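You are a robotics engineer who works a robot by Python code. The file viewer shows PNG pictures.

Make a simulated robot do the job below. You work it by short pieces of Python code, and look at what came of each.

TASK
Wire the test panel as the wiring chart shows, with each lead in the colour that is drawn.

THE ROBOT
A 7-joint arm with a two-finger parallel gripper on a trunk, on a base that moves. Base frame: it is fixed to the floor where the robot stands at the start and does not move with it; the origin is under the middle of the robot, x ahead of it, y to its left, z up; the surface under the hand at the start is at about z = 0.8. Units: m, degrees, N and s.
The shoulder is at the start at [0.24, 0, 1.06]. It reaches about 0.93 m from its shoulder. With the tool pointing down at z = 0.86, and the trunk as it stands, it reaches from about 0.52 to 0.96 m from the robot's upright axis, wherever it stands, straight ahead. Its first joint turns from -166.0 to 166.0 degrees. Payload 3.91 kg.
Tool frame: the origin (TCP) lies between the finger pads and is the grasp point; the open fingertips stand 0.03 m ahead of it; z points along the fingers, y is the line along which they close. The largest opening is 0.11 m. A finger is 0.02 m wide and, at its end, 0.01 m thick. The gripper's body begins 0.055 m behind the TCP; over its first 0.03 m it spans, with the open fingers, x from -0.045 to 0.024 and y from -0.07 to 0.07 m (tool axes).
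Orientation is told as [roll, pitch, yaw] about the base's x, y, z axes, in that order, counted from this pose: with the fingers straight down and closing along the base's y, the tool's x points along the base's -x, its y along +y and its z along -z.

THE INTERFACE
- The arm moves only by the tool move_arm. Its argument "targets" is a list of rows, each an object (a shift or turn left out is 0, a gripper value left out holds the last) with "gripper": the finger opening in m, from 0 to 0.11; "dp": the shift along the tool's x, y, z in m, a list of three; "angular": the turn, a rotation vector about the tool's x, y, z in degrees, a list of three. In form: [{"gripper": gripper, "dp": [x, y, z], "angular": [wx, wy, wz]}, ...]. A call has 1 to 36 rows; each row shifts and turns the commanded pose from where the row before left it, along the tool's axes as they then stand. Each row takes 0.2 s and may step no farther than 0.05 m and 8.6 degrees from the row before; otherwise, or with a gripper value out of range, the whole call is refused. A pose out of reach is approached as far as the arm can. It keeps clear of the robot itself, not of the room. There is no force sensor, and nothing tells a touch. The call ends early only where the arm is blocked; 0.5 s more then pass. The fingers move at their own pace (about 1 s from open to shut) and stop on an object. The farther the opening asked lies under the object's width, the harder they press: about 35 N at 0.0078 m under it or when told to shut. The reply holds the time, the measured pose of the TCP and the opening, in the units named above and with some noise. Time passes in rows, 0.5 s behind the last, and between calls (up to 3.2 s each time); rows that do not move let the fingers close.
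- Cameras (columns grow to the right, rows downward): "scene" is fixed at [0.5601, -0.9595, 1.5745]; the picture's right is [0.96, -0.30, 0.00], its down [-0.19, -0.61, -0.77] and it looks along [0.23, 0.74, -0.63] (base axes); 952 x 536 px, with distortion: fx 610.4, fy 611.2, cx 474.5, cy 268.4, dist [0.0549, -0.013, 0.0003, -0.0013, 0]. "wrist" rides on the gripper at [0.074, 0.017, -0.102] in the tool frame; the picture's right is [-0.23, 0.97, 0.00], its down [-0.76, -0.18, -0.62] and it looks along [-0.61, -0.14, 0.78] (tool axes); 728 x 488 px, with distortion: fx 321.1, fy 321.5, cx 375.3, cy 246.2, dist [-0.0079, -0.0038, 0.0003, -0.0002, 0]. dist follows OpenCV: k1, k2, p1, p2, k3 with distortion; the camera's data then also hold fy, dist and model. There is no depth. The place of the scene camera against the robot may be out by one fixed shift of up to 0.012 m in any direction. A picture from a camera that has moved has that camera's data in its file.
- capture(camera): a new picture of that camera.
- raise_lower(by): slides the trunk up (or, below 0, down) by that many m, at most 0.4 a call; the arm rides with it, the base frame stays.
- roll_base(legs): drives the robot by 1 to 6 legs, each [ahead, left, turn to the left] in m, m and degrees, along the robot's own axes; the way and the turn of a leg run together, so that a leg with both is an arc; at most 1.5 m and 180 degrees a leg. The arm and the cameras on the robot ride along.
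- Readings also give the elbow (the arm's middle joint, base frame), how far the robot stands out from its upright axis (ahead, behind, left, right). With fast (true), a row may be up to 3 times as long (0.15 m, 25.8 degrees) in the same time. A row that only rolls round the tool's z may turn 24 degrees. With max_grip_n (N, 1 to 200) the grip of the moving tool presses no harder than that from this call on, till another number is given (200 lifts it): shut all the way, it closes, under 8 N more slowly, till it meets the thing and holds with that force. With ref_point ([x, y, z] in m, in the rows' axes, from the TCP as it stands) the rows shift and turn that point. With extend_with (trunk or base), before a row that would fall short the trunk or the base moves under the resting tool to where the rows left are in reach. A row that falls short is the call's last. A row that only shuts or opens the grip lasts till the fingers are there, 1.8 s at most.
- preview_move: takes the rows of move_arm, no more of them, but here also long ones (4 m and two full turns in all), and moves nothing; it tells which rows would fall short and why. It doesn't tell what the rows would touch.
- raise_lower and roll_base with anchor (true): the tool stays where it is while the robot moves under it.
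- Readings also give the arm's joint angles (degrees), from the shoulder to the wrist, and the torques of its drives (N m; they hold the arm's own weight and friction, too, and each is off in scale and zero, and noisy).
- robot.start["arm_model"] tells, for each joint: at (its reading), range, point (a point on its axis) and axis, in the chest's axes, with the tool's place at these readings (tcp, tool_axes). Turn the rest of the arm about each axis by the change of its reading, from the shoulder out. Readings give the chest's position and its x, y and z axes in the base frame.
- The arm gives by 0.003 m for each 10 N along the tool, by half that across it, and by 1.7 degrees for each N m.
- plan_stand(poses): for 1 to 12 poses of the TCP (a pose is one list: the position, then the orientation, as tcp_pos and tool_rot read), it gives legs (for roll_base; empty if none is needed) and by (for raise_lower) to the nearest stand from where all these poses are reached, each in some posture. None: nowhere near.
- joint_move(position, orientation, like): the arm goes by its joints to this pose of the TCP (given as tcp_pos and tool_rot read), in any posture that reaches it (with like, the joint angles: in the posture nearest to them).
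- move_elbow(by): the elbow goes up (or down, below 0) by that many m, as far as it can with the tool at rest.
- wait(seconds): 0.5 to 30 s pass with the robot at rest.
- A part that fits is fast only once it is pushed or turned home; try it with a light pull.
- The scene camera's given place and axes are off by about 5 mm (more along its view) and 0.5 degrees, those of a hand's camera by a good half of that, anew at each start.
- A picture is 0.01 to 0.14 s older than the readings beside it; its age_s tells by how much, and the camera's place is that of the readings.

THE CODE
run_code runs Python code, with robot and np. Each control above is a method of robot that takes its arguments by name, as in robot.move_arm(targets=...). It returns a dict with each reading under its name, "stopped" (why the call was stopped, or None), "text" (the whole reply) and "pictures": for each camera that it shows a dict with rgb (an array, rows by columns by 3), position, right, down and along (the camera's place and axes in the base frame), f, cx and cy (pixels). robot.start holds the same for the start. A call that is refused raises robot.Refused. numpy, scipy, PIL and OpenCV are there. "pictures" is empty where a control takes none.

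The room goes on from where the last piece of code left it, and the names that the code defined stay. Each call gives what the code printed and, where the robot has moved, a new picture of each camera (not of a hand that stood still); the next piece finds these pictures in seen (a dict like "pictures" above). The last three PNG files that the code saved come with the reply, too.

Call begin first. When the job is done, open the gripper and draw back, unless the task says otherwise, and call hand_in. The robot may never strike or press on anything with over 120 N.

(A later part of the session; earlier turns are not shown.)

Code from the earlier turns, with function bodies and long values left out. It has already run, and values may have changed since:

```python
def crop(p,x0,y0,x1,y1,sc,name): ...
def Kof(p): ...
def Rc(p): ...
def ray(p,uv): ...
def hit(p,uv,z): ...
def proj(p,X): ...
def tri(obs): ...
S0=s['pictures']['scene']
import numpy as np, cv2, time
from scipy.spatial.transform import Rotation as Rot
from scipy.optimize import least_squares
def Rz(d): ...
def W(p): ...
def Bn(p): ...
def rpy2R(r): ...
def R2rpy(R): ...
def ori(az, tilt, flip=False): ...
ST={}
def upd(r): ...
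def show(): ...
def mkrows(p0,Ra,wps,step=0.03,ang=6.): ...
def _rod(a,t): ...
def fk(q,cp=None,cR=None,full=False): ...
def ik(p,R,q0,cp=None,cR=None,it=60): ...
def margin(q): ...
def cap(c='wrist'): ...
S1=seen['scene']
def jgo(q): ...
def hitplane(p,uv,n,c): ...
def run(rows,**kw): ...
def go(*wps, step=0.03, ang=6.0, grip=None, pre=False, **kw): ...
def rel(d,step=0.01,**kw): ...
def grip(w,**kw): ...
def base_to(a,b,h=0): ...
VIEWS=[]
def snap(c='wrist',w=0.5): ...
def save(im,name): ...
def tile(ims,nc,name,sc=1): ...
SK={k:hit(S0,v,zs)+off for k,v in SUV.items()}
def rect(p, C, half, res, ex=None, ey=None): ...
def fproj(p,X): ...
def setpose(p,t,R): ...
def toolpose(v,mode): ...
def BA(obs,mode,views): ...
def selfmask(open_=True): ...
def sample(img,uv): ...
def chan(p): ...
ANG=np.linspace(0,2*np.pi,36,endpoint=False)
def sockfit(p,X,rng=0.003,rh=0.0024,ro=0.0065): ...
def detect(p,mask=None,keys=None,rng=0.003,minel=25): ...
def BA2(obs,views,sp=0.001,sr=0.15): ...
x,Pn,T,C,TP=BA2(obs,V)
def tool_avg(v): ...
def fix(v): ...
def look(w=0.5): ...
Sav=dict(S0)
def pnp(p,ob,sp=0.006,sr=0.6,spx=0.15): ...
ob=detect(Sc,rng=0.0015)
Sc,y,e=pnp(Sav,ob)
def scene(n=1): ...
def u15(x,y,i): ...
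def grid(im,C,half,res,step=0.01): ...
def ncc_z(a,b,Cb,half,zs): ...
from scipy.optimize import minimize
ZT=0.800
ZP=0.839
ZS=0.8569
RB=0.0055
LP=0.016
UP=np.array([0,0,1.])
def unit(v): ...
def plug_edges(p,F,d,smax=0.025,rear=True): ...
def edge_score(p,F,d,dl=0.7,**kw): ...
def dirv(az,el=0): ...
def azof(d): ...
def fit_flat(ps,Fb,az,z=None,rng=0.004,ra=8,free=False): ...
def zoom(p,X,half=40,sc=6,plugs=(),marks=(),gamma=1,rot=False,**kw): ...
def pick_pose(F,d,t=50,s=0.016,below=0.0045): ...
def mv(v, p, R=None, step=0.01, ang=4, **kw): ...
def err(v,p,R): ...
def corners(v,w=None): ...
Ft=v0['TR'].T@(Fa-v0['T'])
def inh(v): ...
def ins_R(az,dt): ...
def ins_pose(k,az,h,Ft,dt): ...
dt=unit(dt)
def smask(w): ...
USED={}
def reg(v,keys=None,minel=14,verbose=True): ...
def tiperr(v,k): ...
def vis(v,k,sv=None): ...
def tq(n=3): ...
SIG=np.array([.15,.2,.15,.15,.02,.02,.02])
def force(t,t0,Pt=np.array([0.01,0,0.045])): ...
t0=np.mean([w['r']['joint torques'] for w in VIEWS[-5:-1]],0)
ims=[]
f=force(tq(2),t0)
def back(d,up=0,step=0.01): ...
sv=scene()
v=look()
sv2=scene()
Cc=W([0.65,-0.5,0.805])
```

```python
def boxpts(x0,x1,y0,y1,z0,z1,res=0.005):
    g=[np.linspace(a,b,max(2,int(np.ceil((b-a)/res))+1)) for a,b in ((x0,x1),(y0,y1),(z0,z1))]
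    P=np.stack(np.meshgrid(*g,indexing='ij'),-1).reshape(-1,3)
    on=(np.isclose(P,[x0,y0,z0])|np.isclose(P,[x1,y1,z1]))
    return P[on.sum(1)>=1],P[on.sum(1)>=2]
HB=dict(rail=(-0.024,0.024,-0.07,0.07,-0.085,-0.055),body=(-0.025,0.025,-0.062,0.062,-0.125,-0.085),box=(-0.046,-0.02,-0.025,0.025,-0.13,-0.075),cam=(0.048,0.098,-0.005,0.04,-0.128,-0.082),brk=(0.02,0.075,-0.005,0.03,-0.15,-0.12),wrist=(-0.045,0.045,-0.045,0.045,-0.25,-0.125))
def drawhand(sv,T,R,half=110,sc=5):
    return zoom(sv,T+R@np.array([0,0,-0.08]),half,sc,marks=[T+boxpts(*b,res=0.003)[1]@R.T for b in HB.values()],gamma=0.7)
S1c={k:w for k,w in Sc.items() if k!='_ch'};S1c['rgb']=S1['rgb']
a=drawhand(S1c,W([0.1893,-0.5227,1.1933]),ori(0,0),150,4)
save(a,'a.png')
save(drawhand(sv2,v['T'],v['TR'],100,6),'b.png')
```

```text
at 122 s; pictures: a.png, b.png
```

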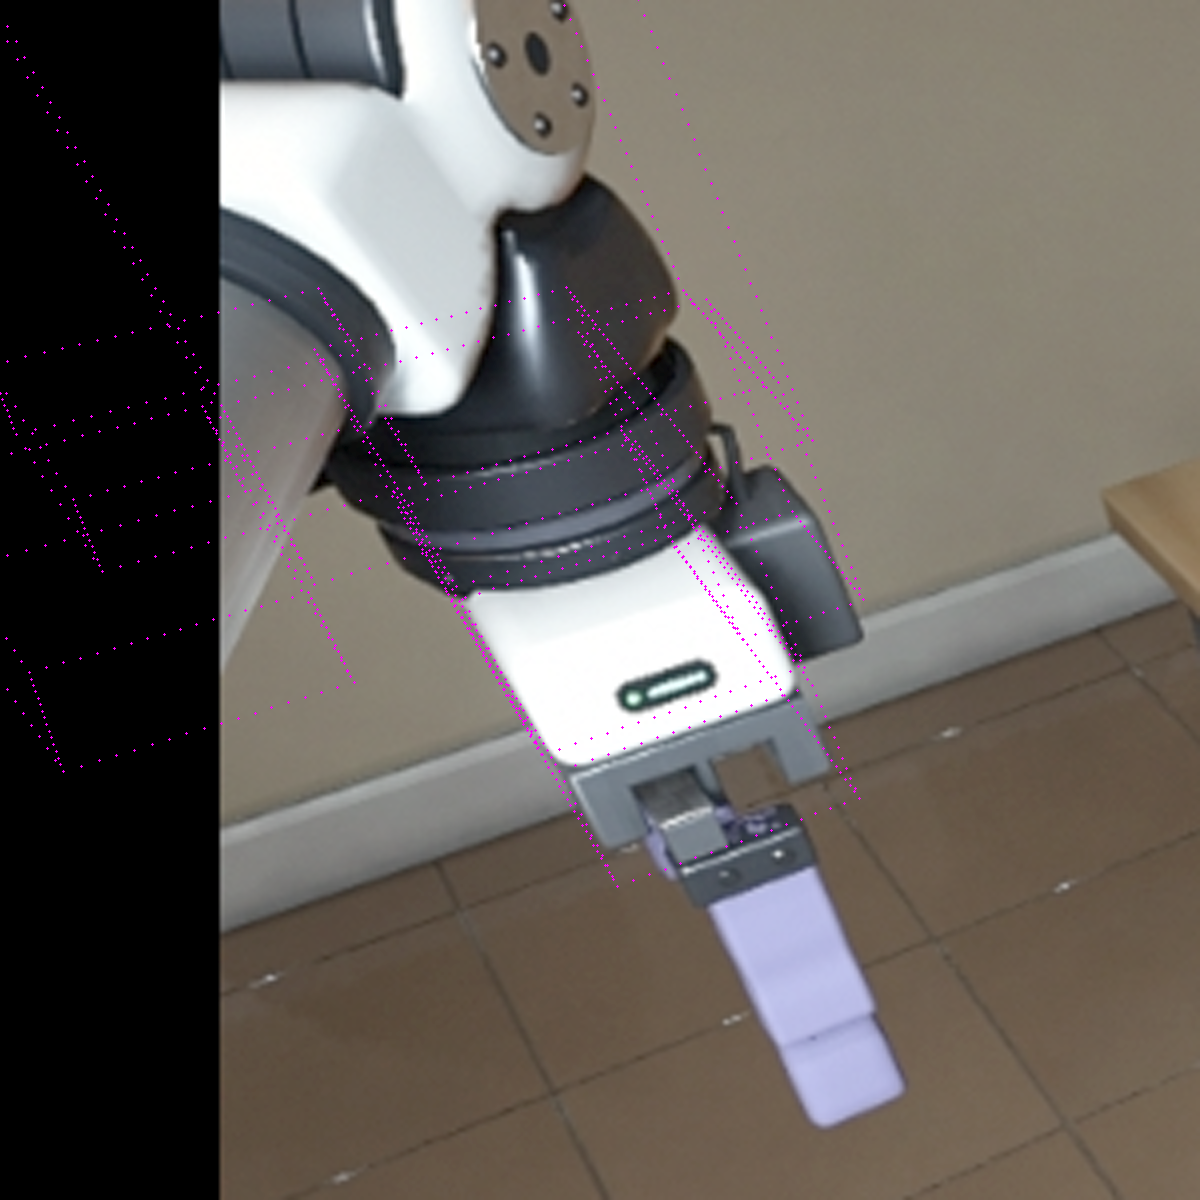

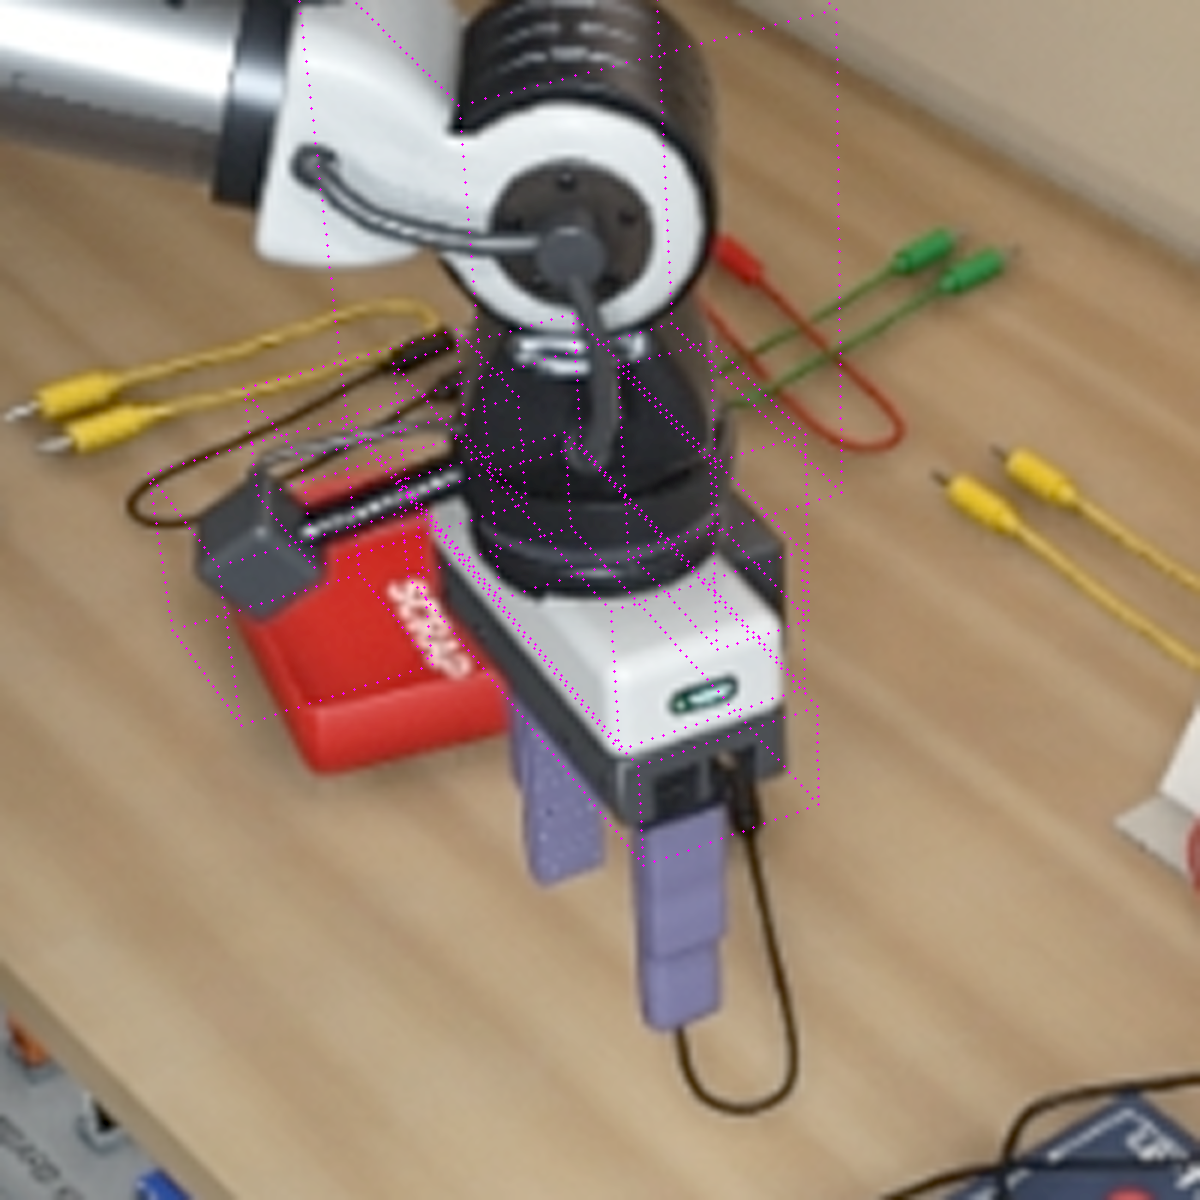

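```python
HB=dict(rail=(-0.024,0.024,-0.066,0.066,-0.11,-0.055),box=(-0.046,-0.02,-0.023,0.023,-0.11,-0.064),cam=(0.056,0.096,0.0,0.039,-0.13,-0.089),brk=(0.02,0.07,0.0,0.03,-0.135,-0.11))
HP={k:boxpts(*b,res=0.004)[0] for k,b in HB.items()}
HP['wrist']=np.array([[r*np.cos(a),r*np.sin(a),z] for a in ANG for z,r in [(-0.11,0.038),(-0.125,0.042),(-0.14,0.043),(-0.16,0.045),(-0.18,0.05),(-0.205,0.06),(-0.23,0.05)]])
def fingerpts(w):
    P=[]
    for sg in (1,-1):
        for z in np.arange(0.03,-0.056,-0.003):
            th=0.010 if z>0.013 else 0.014+0.006*(0.013-z)/0.068;hx=0.01 if z>0.013 else 0.012+0.003*(0.013-z)/0.068
            P+=[[x,sg*(w/2+y),z] for x in np.linspace(-hx,hx,6) for y in (0,th/2,th)]
    return np.array(P)
def sdbox(P,lo,hi):
    q=np.maximum(np.array(lo)-P,P-np.array(hi));return np.linalg.norm(np.maximum(q,0),axis=1)+np.minimum(q.max(1),0)
def sdcyl(P,c,r,z1):
    q=np.c_[np.hypot(P[:,0]-c[0],P[:,1]-c[1])-r,P[:,2]-z1];return np.linalg.norm(np.maximum(q,0),axis=1)+np.minimum(q.max(1),0)
TRAYC=np.array([0.718,-0.177]);TRAYA=-15
def obst(P,skip=()):
    D={'table':sdbox(P,(0.511,-1.5,0.0),(1.13,0.31,ZT)),'panel':sdbox(P,(0.539,-0.983,0.7),(0.722,-0.521,ZP)),'wall':1.125-P[:,0],'shelf':sdbox(P,(0.86,-1.5,1.36),(1.2,0.32,1.8))}
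    n=np.array([-0.867,0,0.498]);dn=(P-np.array([0.86,0,0.803]))@n
    q=np.c_[dn,np.abs(P[:,1]+0.606)-0.213,P[:,2]-1.065];D['chart']=np.linalg.norm(np.maximum(q,0),axis=1)+np.minimum(q.max(1),0)
    Q=(P-np.r_[TRAYC,0])@Rz(TRAYA);D['tray']=sdbox(Q,(-0.07,-0.07,0.7),(0.07,0.07,0.838))
    for k in SK:
        if k in skip: continue
        c=Bn(SK[k]);D[k]=sdcyl(P,c,0.0065,ZS+(0.026 if k in USED else 0))
        if k in USED: D[k]=np.minimum(D[k],sdcyl(P,c,0.0035,ZS+0.034))
    return D
def clear(p,R,w=0.022,skip=(),n=3,floor=True):
    out=[]
    for nm,Pp in list(HP.items())+[('finger',fingerpts(w))]:
        for k,d in obst(Bn(p+Pp@R.T),skip).items():
            if nm=='finger' and not floor and k in (floor_name,): continue
            out.append((round(d.min()*1000,1),nm,k))
    out.sort();return out[:n]
floor_name='table'
def armclear(q=None):
    p,R,pts,_=fk(ST['q'] if q is None else q,full=True);P=Bn(np.r_[np.linspace(pts[1],pts[3],12),np.linspace(pts[3],pts[5],12)]);r=np.r_[np.full(12,0.075),np.linspace(0.08,0.055,12)]
    return sorted([(round((d-r).min()*1000),k) for k,d in obst(P).items()])[:2]
FB,dB=fit_flat([v],(0.614,-0.486),161)
for t in (50,45,40,35,25,15): print(t,[(float(a),b,c) for a,b,c in clear(*pick_pose(FB,dB,t),floor=False)])
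print(armclear())
```

```text
plug front [ 0.6156 -0.4835  0.8055] az 160.6 el 0.0 score 9.3
50 [(-7.9, 'finger', 'panel'), (-5.2, 'box', 'panel'), (-5.2, 'rail', 'L12')]
45 [(-6.0, 'finger', 'panel'), (-3.3, 'rail', 'L12'), (3.0, 'box', 'panel')]
40 [(-4.1, 'finger', 'panel'), (1.3, 'rail', 'L12'), (9.2, 'rail', 'L0')]
35 [(-3.0, 'finger', 'panel'), (8.6, 'rail', 'L0'), (8.6, 'rail', 'L12')]
25 [(-0.3, 'finger', 'panel'), (8.3, 'rail', 'L0'), (23.6, 'rail', 'L12')]
15 [(2.5, 'finger', 'panel'), (8.3, 'rail', 'L0'), (38.4, 'rail', 'L12')]
[(250, 'L0'), (278, 'LSIG')]
at 122 s; pictures: none, as the robot has not moved
```

```python
def cstr(c): return ' '.join('%s/%s:%.0f'%(b,k,a) for a,b,k in c)
def approach(F,d,t,w=0.021,s=0.016,hs=(0.028,0.008),fit=True,below=0.0046,ims=None):
    # hand is already above the plug; come down in steps, refitting the plug
    z=F[2];el=np.degrees(np.arcsin(d[2]));v=look();ims=[] if ims is None else ims
    if abs(v['r']['width']-w)>0.002: grip(w)
    for h in hs+(0,):
        pp,Rp=pick_pose(F,d,t,s,below);mv(v,pp+h*UP,Rp,step=0.012 if h>0.02 else 0.006);v=look();err(v,pp+h*UP,Rp)
        if fit and h>0:
            F,d=refit(v,F,d)
    for i in range(3):
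        e=v['T']-pp
        if abs(e[2])<0.0007 and np.linalg.norm(e)<0.0016: break
        rel(Bn(-e));v=look();err(v,pp,Rp)
    if fit: F,d=refit(v,F,d)
    ims.append(zoom(v,F,60,5,[(F,d)],corners(v),gamma=0.7))
    return v,F,d,ims
def refit(v,F,d,rng=2):
    el=np.degrees(np.arcsin(d[2]));az=azof(d);Fb=Bn(F)
    def un(x): return W(Fb+[x[0]*1e-3,x[1]*1e-3,0]),dirv(az+x[2],el)
    def f(x,dl=0.7): return -edge_score(v,*un(x),dl=dl)+0.01*(x[0]**2+x[1]**2)+0.005*x[2]**2
    g=np.arange(-rng,rng+.1,1.);x0=min([(a,b,0) for a in g for b in g],key=lambda x:f(x,1.4))
    s=minimize(f,x0,method='Nelder-Mead',options=dict(initial_simplex=np.r_[[x0],x0+np.diag([.6,.6,2])],xatol=.02,fatol=1e-3))
    print('  refit',s.x.round(1),'score %.1f'%-s.fun);return un(s.x)
def close(v,F,d,ims):
    global Ft,dt
    Ft=v['TR'].T@(F-v['T']);dt=v['TR'].T@d;print('in hand',Ft,dt)
    Ft[1]=0.0003;dt[1]=0;dt=unit(dt)
    grip(0.0);v=look();print('width',v['r']['width']);ims.append(zoom(v,F,60,5,[inh(v)],gamma=0.7));return v
LB=0.025
pp,Rp=pick_pose(FB,dB,10);print(cstr(clear(pp,Rp,0.021,n=5)))
go((Bn(pp)+[0,0,0.08],Rp),grip=0.021,step=0.02)
v,FB,dB,ims=approach(FB,dB,10,s=0.013)
v=close(v,FB,dB,ims);tile(ims,2,'a.png')
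```

```text
finger/table:1 finger/panel:4 rail/L0:8 rail/LSIG:41 rail/panel:43
err mm [ 0.6 -0.5  0.9] deg [-0.25 -0.06  0.11] w 0.0209 tq [-0.1, 16.12, -7.34, -0.36, -0.02, -0.23, -0.05]
  refit [-1.1  1.5  0.4] score 9.6
err mm [0.8 0.6 0. ] deg [ 0.31 -0.15 -0.29] w 0.0209 tq [-0.17, 16.15, -7.42, -0.27, 0.0, -0.21, -0.07]
  refit [0.8 2.  1.6] score 6.5
err mm [ 0.2 -1.3 -0.6] deg [-0.03 -0.07  0.11] w 0.0209 tq [-0.03, 15.64, -7.62, -0.21, -0.02, -0.21, -0.07]
  refit [-0.5 -2.5 -4.2] score 6.0
in hand [ 0.004  -0.0014  0.0272] [0.9823 0.0747 0.1719]
width 0.0104
at 130 s; pictures: scene, wrist, a.png
```

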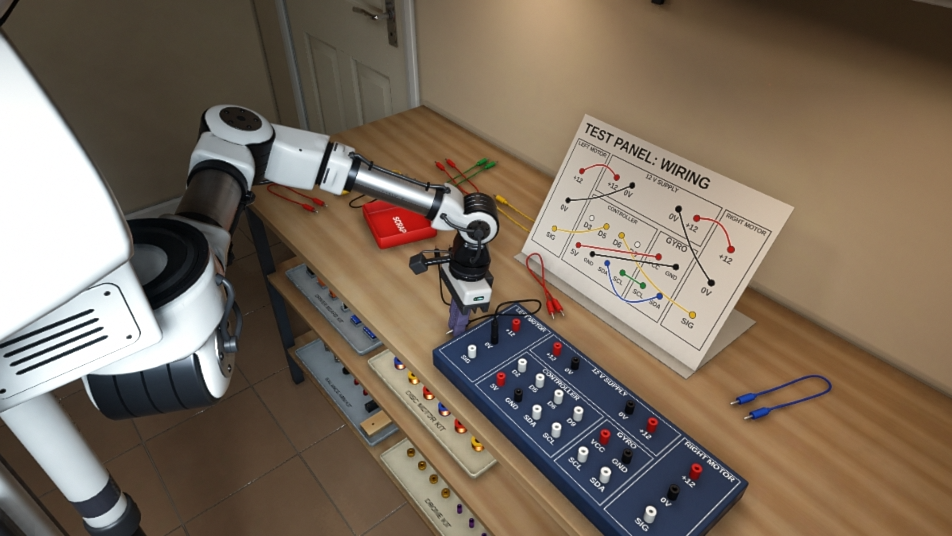

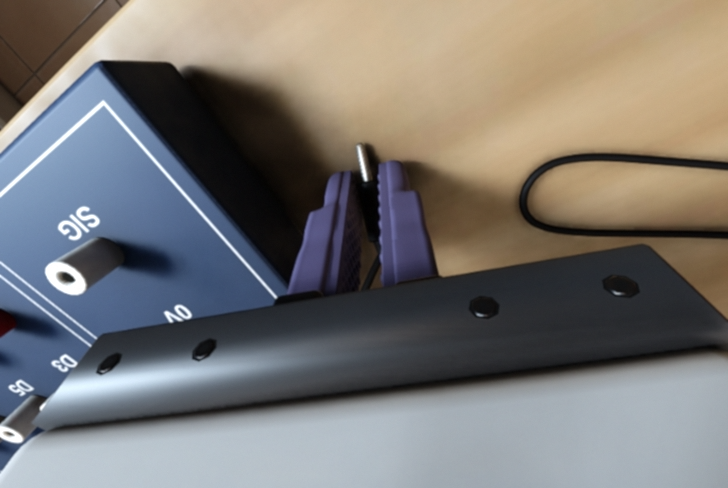

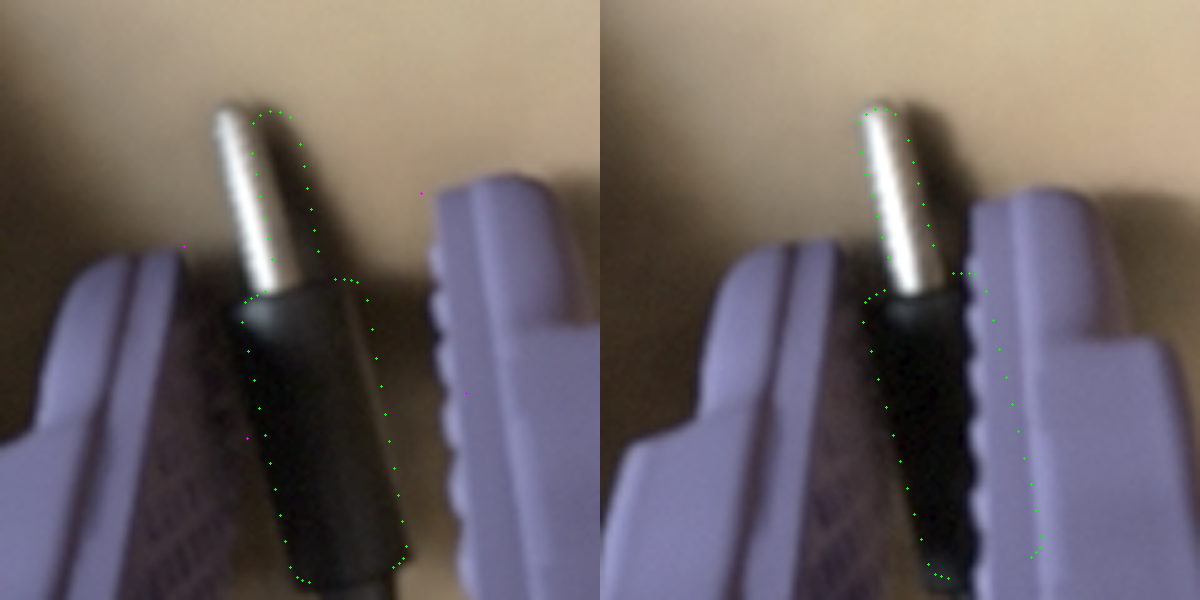

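```python
def refit(v,F,d,rng=1,sp=1.0,sa=2.):
    el=np.degrees(np.arcsin(d[2]));az=azof(d);Fb=Bn(F)
    def un(x): return W(Fb+[x[0]*1e-3,x[1]*1e-3,0]),dirv(az+x[2],el)
    def f(x,dl=0.7): return -edge_score(v,*un(x),dl=dl)+0.3*((x[0]**2+x[1]**2)/sp**2+x[2]**2/sa**2)
    g=np.arange(-rng,rng+.1,.5);x0=min([(a,b,0) for a in g for b in g],key=lambda x:f(x,1.2))
    s=minimize(f,x0,method='Nelder-Mead',options=dict(initial_simplex=np.r_[[x0],x0+np.diag([.4,.4,1])],xatol=.02,fatol=1e-3))
    print('  refit',s.x.round(1),'score %.1f'%-s.fun);return un(s.x)
def hold_pose(F,d):
    # tool pose that puts the held plug at F,d with the closing axis level
    y=unit(np.cross(UP,d));R=np.stack([d,y,np.cross(d,y)],1);yt=np.array([0,1.,0]);Rt=np.stack([dt,yt,np.cross(dt,yt)],1)
    R1=R@Rt.T
    if R1[2,2]>0: y=-y;R1=np.stack([d,y,np.cross(d,y)],1)@Rt.T
    return F-R1@Ft,R1
Fn=W([0.595,-0.453,0.8055]);dn=dirv(183)
p1,R1=hold_pose(Fn,dn);print(Bn(p1),cstr(clear(p1,R1,0.021)))
rel([0,0,0.012]);go((Bn(p1)+[0,0,0.012],R1),step=0.012,ang=5);v=look();mv(v,p1+0.0008*UP,R1,step=0.005);grip(0.021);rel([0,0,0.03]);
def two_views(Fb,az,h=0.115,lat=0.075,t=-15,fw=0.0):
    vs=[];d=Bn(dirv(az));l=np.array([-d[1],d[0],0])
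    for sg in (1,-1):
        p=np.array([Fb[0],Fb[1],Fb[2]+h])+sg*lat*l+(fw-0.03)*d
        go((p,ori(az+180,t)),grip=0.11,ang=8);vs.append(look())
    return vs
rel([0,0,0.07],step=0.02)
vs=two_views([0.595,-0.453,0.805],183,h=0.13)
FB,dB=fit_flat(vs,(0.595,-0.453),183,free=True)
tile([zoom(u,FB,50,6,[(FB,dB)]) for u in vs],2,'a.png')
```

```text
[ 0.6037 -0.4528  0.8316] finger/table:0 finger/panel:41 rail/panel:43
plug front [ 0.596  -0.4555  0.8063] az 159.7 el 1.8 score 5.6
at 141 s; pictures: scene, wrist, a.png
```

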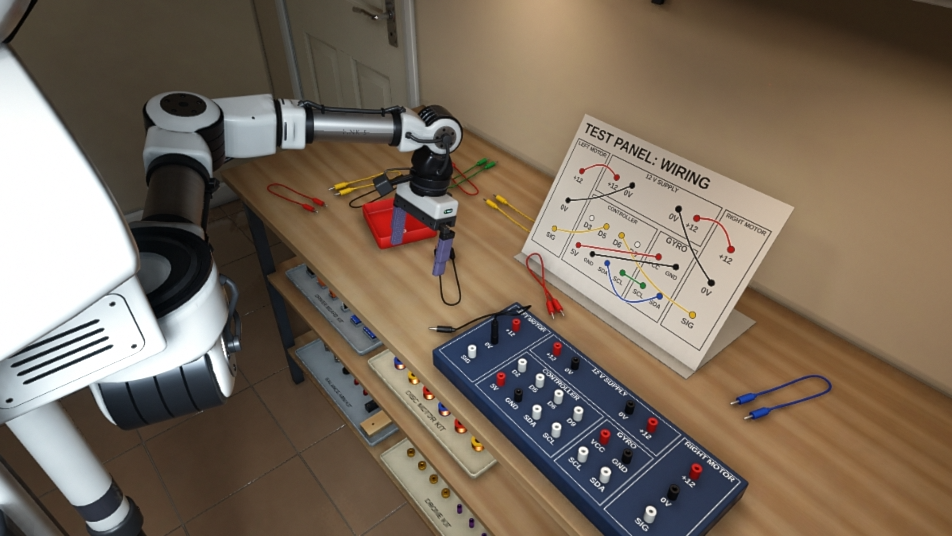

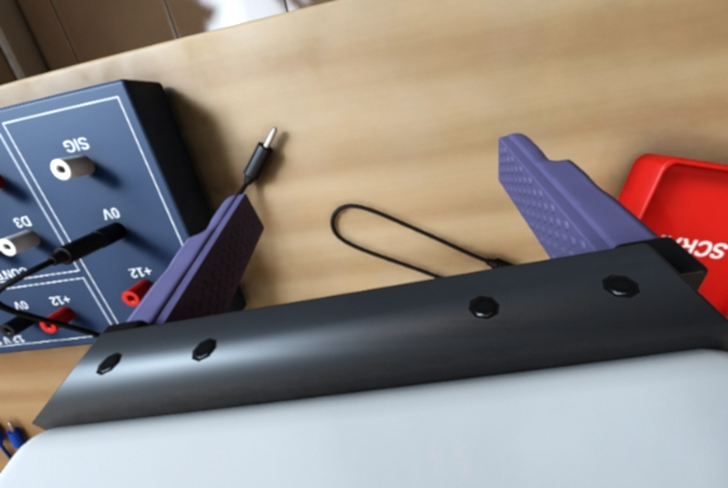

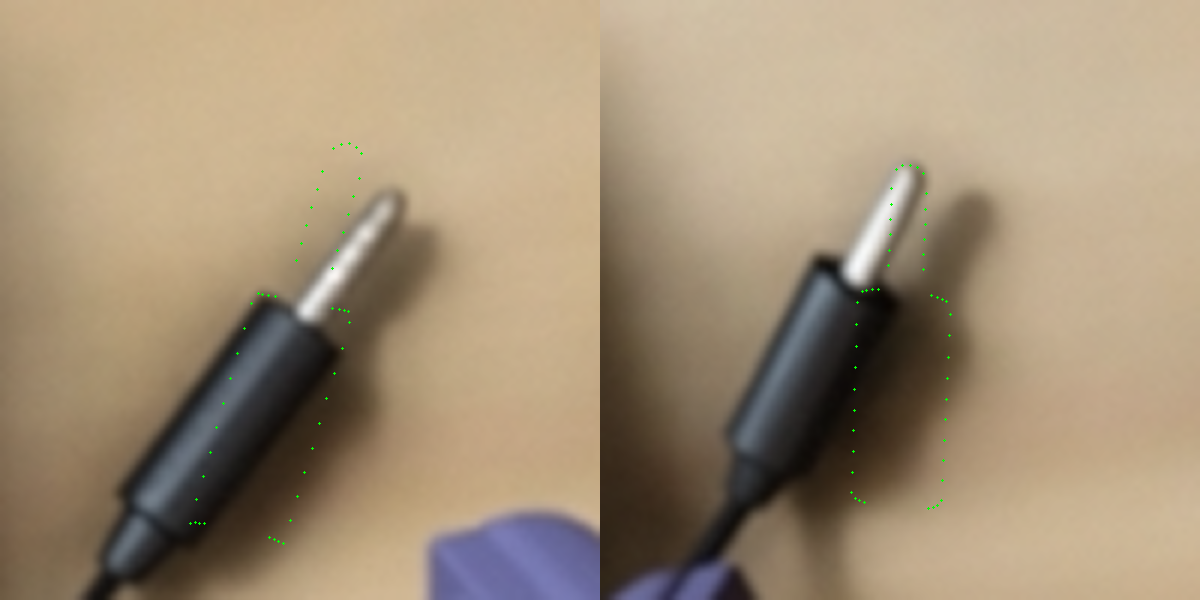

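```python
def guess(v,tip,rear,z=None):
    z=ZT+RB if z is None else z
    a=hit(v,tip,z);b=hit(v,rear,z);d=unit(a-b);return Bn(a-LP*d),azof(d)
Fg,az=guess(vs[1],(276,127),(246,182));print(Fg,az)
FB,dB=fit_flat(vs,Fg,az,free=True,rng=0.002)
tile([zoom(u,FB,50,6,[(FB,dB)]) for u in vs],2,'a.png')
for t in (50,45,40,35,25,15): print(t,cstr(clear(*pick_pose(FB,dB,t),floor=False)))
```

```text
[ 0.5924 -0.4606  0.8055] 134.48648444830857
plug front [ 0.5929 -0.4621  0.8023] az 135.8 el -5.3 score 7.3
50 rail/L0:-6 finger/panel:-2 box/panel:2
45 rail/L0:-3 finger/panel:1 box/panel:10
40 rail/L0:4 finger/panel:4 rail/LSIG:17
35 finger/panel:8 rail/L0:14 rail/LSIG:18
25 finger/panel:15 rail/LSIG:25 box/L0:30
15 finger/panel:21 rail/LSIG:36 rail/panel:42
at 141 s; pictures: a.png
```

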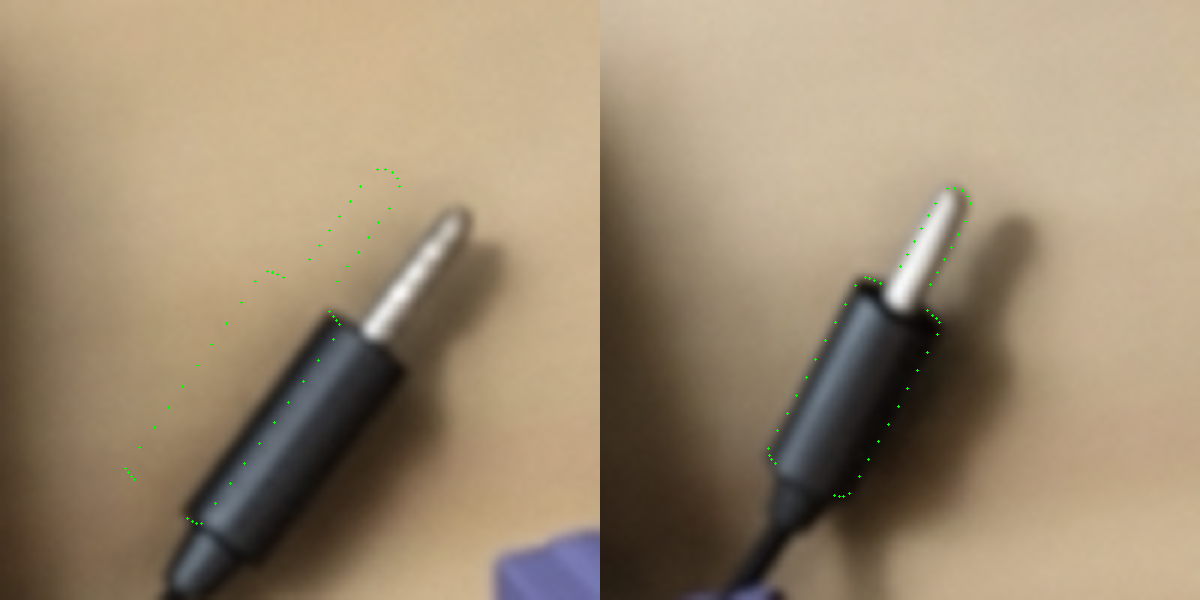

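```python
c0=np.round(fproj(vs[0],FB)).astype(int);c1=np.round(fproj(vs[1],FB)).astype(int)
def zp(c,x,y,half=50,sc=6): return c-half+(np.array([x,y])+.5)/sc-.5
for a,b in (((466,208),(357,188)),((198,572),(178,517))):
    X,e=tri([(vs[0],zp(c0,*a)),(vs[1],zp(c1,*b))]);print(Bn(X),e)
u=look(3);sv=scene()
tile([zoom(vs[1],FB,50,6),zoom(u,FB,50,6),zoom(sv,W([0.63,-0.52,0.84]),75,4,gamma=0.7)],3,'a.png')
```

```text
[ 0.5838 -0.4468  0.8137] [array([-0.2, -4.8]), array([1.2, 4.1])]
[ 0.6159 -0.4783  0.8189] [array([-0.4, -3.4]), array([0.9, 3. ])]
at 145 s; pictures: scene, wrist, a.png
```

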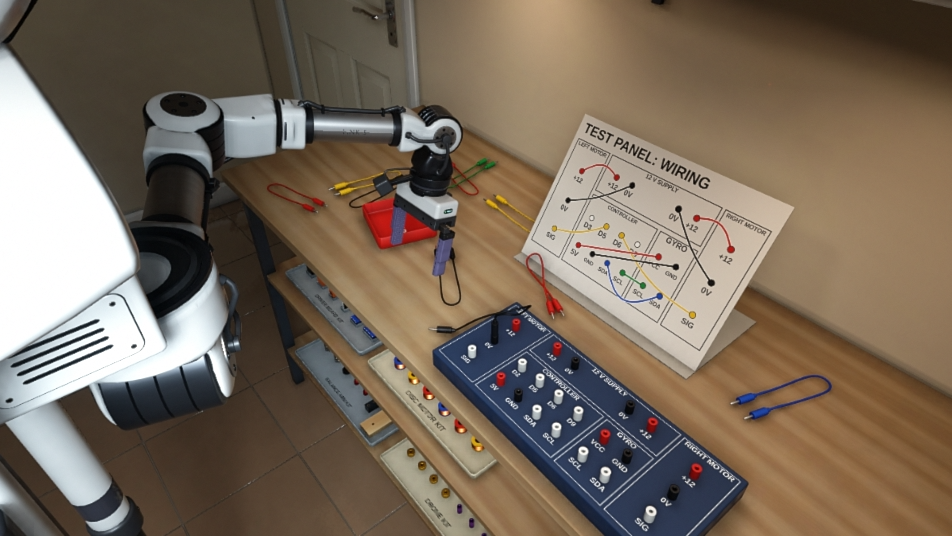

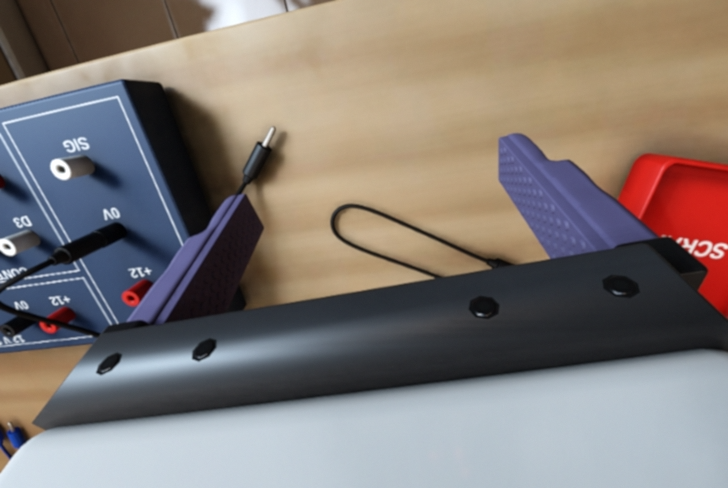

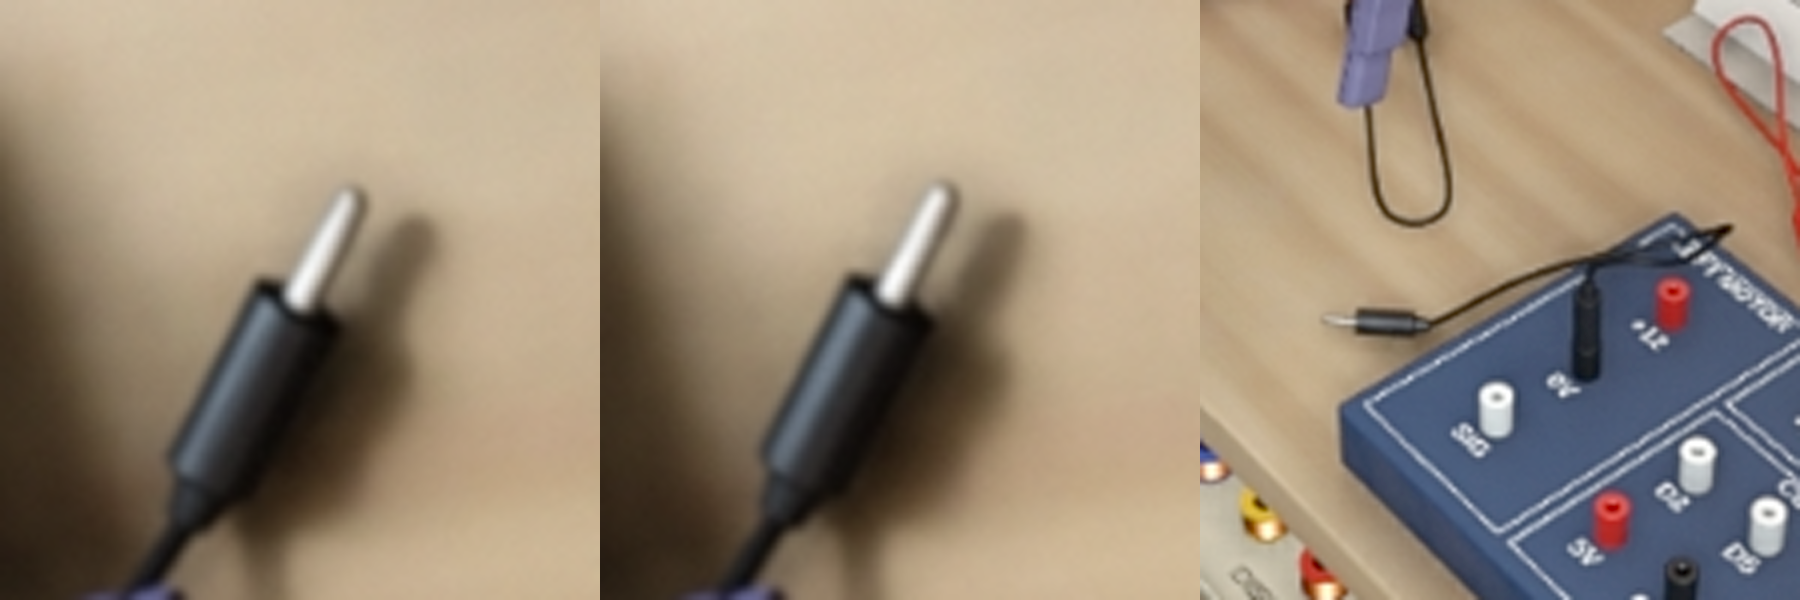

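```python
def withcam(img,c=None):
    o={k:w for k,w in (Sc if c is None else c).items() if k!='_ch'};o['rgb']=img;return o
S1c=withcam(Sav['rgb'])
ex=[]
for Fk,azk in (((0.6002,-0.4300),183),((0.6093,-0.4610),185.3)):
    Fs,ds=fit_flat([S1c],Fk,azk,z=0.805,rng=0.003,ra=2);ex.append((W([Fk[0],Fk[1],0.805])-0.008*dirv(azk),fproj(S1c,Fs-0.008*ds)))
# panel-top line corners seen by the wrist camera and by the scene camera
def shift_between(a,b,Cb,half=0.014,res=0.0004,blur=3):
    A=rect(a,W(Cb),half,res).astype(np.float32).sum(2);Bq=rect(b,W(Cb),half+0.004,res).astype(np.float32).sum(2)
    A=cv2.GaussianBlur(A,(0,0),blur);m=cv2.matchTemplate(Bq,A,cv2.TM_CCOEFF_NORMED);j=np.unravel_index(m.argmax(),m.shape);n=(m.shape[0]-1)/2
    return np.array([-(j[0]-n)*res,-(j[1]-n)*res,0]),m.max()
for vv,Cb in ((C[0],(0.55,-0.612,ZP)),(C[2],(0.55,-0.89,ZP)),(C[1],(0.55,-0.79,ZP)),(C[2],(0.662,-0.888,ZP)),(C[0],(0.662,-0.62,ZP))):
    print(Cb,*shift_between(vv,S1c,Cb,0.011))
X=np.array([SK[k] for k in ob]+[e[0] for e in ex]*3);uv=np.array(list(ob.values())+[e[1] for e in ex]*3)
def cam(y): return setpose(Sav,S0['position']+y[:3],Rot.from_rotvec(y[3:]).as_matrix()@Rc(S0))
s_=least_squares(lambda y:np.r_[(fproj(cam(y),X)-uv).ravel()/0.15,y[:3]/0.01,np.degrees(y[3:])/0.6],np.zeros(6),x_scale=0.001);print(s_.x,(s_.fun[-18:-6]*0.15).round(2),np.sqrt(np.mean((s_.fun[:44]*.15)**2)))
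Sc=cam(s_.x);sv=withcam(sv['rgb'])
FB,dB=fit_flat([u,sv],(0.592,-0.461),137,free=True,rng=0.003)
tile([zoom(u,FB,50,6,[(FB,dB)]),zoom(sv,FB,25,12,[(FB,dB)])],2,'a.png')
```

```text
plug front [ 0.6025 -0.4299  0.805 ] az -175.1 el 0.0 score 19.5
plug front [ 0.6113 -0.4605  0.805 ] az -174.3 el 0.0 score 19.2
(0.55, -0.612, 0.839) [0.0004 0.0004 0.    ] 0.9037685
(0.55, -0.89, 0.839) [-0.      0.0004  0.    ] 0.887125
(0.55, -0.79, 0.839) [0.0004 0.0004 0.    ] 0.91007507
(0.662, -0.888, 0.839) [-0.0004 -0.      0.    ] 0.87574184
(0.662, -0.62, 0.839) [-0.      0.0004  0.    ] 0.93293566
[ 0.0071  0.0014  0.0101 -0.0035  0.0043  0.0062] [-0.31  0.22 -0.16  0.23 -0.31  0.22 -0.16  0.23 -0.31  0.22 -0.16  0.23] 0.2166601359594109
plug front [ 0.5924 -0.462   0.8054] az 135.0 el -2.1 score 13.0
at 145 s; pictures: a.png
```

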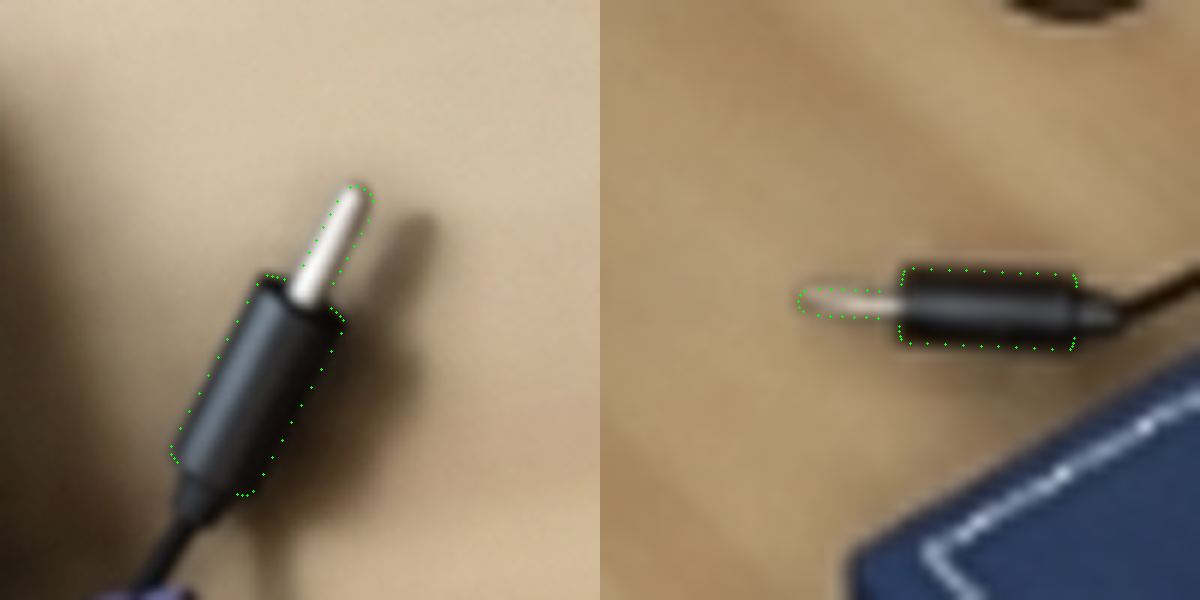

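```python
FB=W([0.5924,-0.462,0.8055]);dB=dirv(135)
pp,Rp=pick_pose(FB,dB,25)
go((Bn(pp)+[0,0,0.08],Rp),grip=0.021,step=0.02)
v,FB,dB,ims=approach(FB,dB,25)
v=close(v,FB,dB,ims)
def retilt(Fn,dn,t0_,t1,ims,lift=0.006,w=0.014,via=()):
    p1,R1=hold_pose(Fn,dn);print('regrasp',cstr(clear(p1,R1,w,n=4)),'|',cstr(clear(*pick_pose(Fn,dn,t1),w,n=4)))
    rel([0,0,lift]);go(*via,(Bn(p1)+[0,0,lift],R1),step=0.012,ang=5);v=look();mv(v,p1+0.0006*UP,R1,step=0.005);grip(w);v=look()
    wps=[(Bn(pick_pose(Fn,dn,t,below=0.004)[0]),pick_pose(Fn,dn,t)[1]) for t in np.linspace(t0_,t1,int(abs(t1-t0_)/4)+2)[1:]]
    run(mkrows(v['T'],v['TR'],[(W(p),R) for p,R in wps],0.01,5));v=look()
    F,d=refit(v,Fn,dn,rng=4,sp=4,sa=8);ims.append(zoom(v,F,60,5,[(F,d)],corners(v),gamma=0.7));err(v,*pick_pose(Fn,dn,t1))
    return v,F,d
Fn=W([0.595,-0.450,0.8055]);dn=dirv(176)
v,FB,dB=retilt(Fn,dn,25,50,ims);print(Bn(FB),azof(dB));show()
tile(ims,3,'a.png')
```

```text
err mm [1.5 1.4 0.5] deg [ 0.07 -0.02 -0.07] w 0.021 tq [0.0, 16.25, -7.47, -0.31, 0.03, -0.54, -0.07]
  refit [ 0.3  1.4 -0.3] score 8.7
err mm [ 0.6 -1.5  0. ] deg [0.05 0.02 0.31] w 0.021 tq [-0.32, 16.13, -7.18, -0.27, 0.06, -0.54, -0.08]
  refit [ 0.6 -0.7  0.2] score 9.3
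err mm [-1.3 -0.   0.1] deg [0.01 0.02 0.01] w 0.021 tq [0.02, 16.42, -7.04, -0.03, 0.03, -0.55, -0.09]
  refit [-0.7  0.3 -0.2] score 7.0
in hand [0.0061 0.0007 0.0326] [0.9061 0.0033 0.423 ]
width 0.0099
regrasp finger/table:1 rail/panel:33 finger/panel:44 rail/L0:49 | finger/table:1 rail/panel:6 box/table:34 box/panel:40
  refit [ 4.3 -2.7  3.6] score 6.1
err mm [-0.   0.6  0.7] deg [-0.41 -0.17 -0.1 ] w 0.0143 tq [-0.36, 20.05, -5.55, -0.99, -0.07, -0.86, -0.1]
[ 0.5993 -0.4527  0.8055] 179.60619688631888
t 161.7 tcp(b) [ 0.6274 -0.4514  0.8282] z [-0.765  0.049 -0.643] x [-0.641  0.053  0.766] w 0.0143 q [-42.4, 87.1, 119.0, 61.9, -113.0, -112.0, -12.5] base [-0.063 -0.618] 0.1 chest z 1.1515
at 162 s; pictures: scene, wrist, a.png
```

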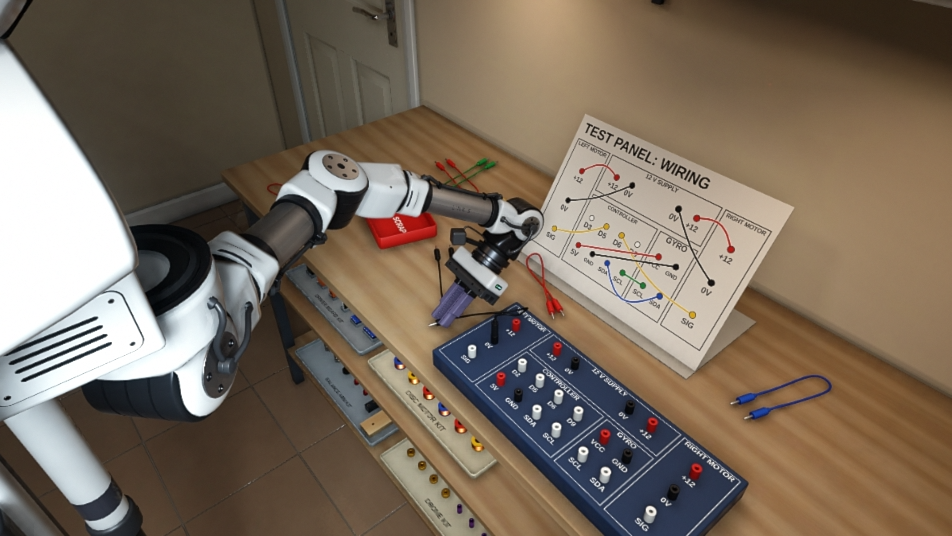

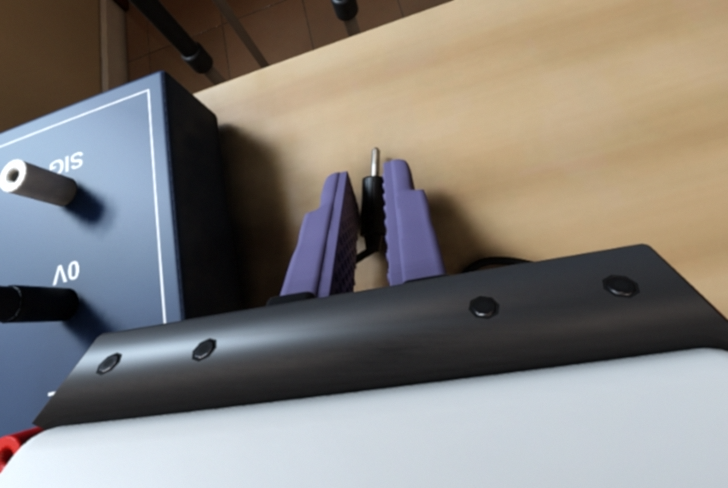

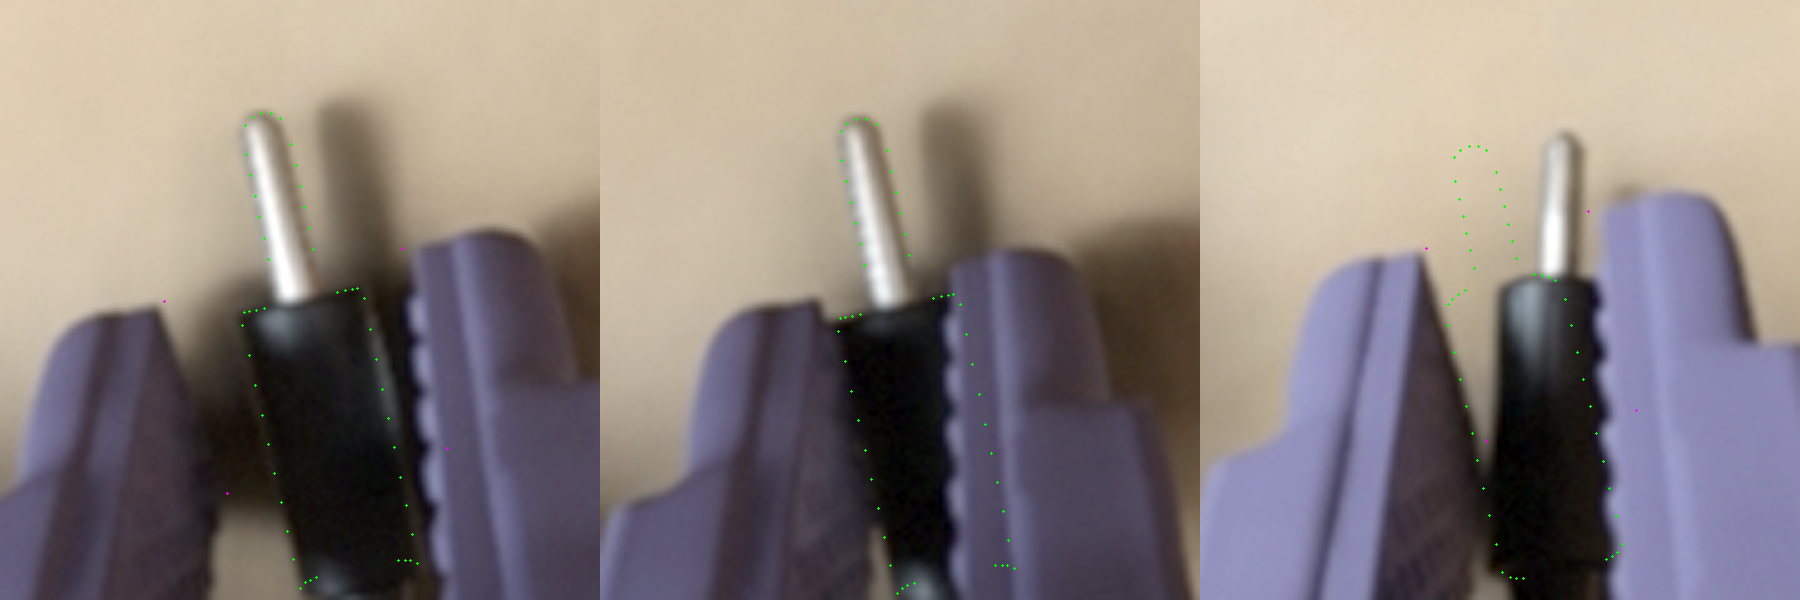

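```python
def fit_inhand(v,rng=6,show_=True):
    global Ft,dt
    def un(x): 
        d=unit(dt+np.array([0,np.radians(x[2]),0]));return v['T']+v['TR']@(Ft+dt*x[0]*1e-3+[0,x[1]*1e-3,0]),v['TR']@d
    def f(x,dl=0.7): return -edge_score(v,*un(x),dl=dl,smax=0.004,rear=False)+1.0*(x[1]/0.5)**2*0.3+0.3*(x[2]/1.5)**2
    x0=min([(a,0,0) for a in np.arange(-rng,rng+.1,.25)],key=lambda x:f(x,1.0))
    s=minimize(f,x0,method='Nelder-Mead',options=dict(initial_simplex=np.r_[[x0],x0+np.diag([.3,.2,.5])],xatol=.02,fatol=1e-3))
    Ft=Ft+dt*s.x[0]*1e-3;print('  inhand fit',s.x.round(2),'score %.1f'%-s.fun,'Ft',Ft,'a %.1f'%np.degrees(np.arctan2(dt[0],dt[2])),'s %.1f'%((Ft-[-0.01,0,0.03])@dt*1e3),'below %.1f'%(np.cross(dt,Ft-[-0.01,0,0.03])[1]*1e3))
    return zoom(v,inh(v)[0],60,5,[inh(v)],gamma=0.7,smax=0.004,rear=False)
def close2(v,F,ims):
    # close on a plug that lies flat with its front near F; its axis is level and square to the closing line
    global Ft,dt
    grip(0.0);v=look();R=v['TR'];d=unit(np.cross(R[:,1],UP));d=d if d@R[:,0]>0 else -d
    dt=R.T@d;dt[1]=0;dt=unit(dt);Ft=R.T@(F-v['T']);Ft[1]=0.0003;print('width',v['r']['width'])
    ims.append(fit_inhand(v));return v
ims=[];v=close2(v,FB,ims);sv=scene(2)
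ims.append(zoom(sv,inh(v)[0],25,12,[inh(v)],gamma=0.7));tile(ims,2,'a.png')
for az in (0,-30,-60,-90,-120,30): print(az,cstr(clear(*ins_pose('S0L',az,-0.016,Ft,dt),0.024,skip=['S0L'])))
```

```text
width 0.0107
  inhand fit [-0.39 -0.28 -0.04] score 8.2 Ft [0.     0.0003 0.0361] a 40.0 s 11.1 below 3.8
0 finger/S12L:13 finger/panel:16 finger/D5:34
-30 finger/S12L:8 finger/panel:16 finger/D5:32
-60 cam/L0:8 finger/S12L:11 finger/panel:16
-90 finger/panel:16 finger/S12L:17 finger/D5:39
-120 finger/S12L:11 finger/panel:16 finger/D5:42
30 finger/panel:16 finger/S12L:18 finger/D5:28
at 163 s; pictures: scene, wrist, a.png
```

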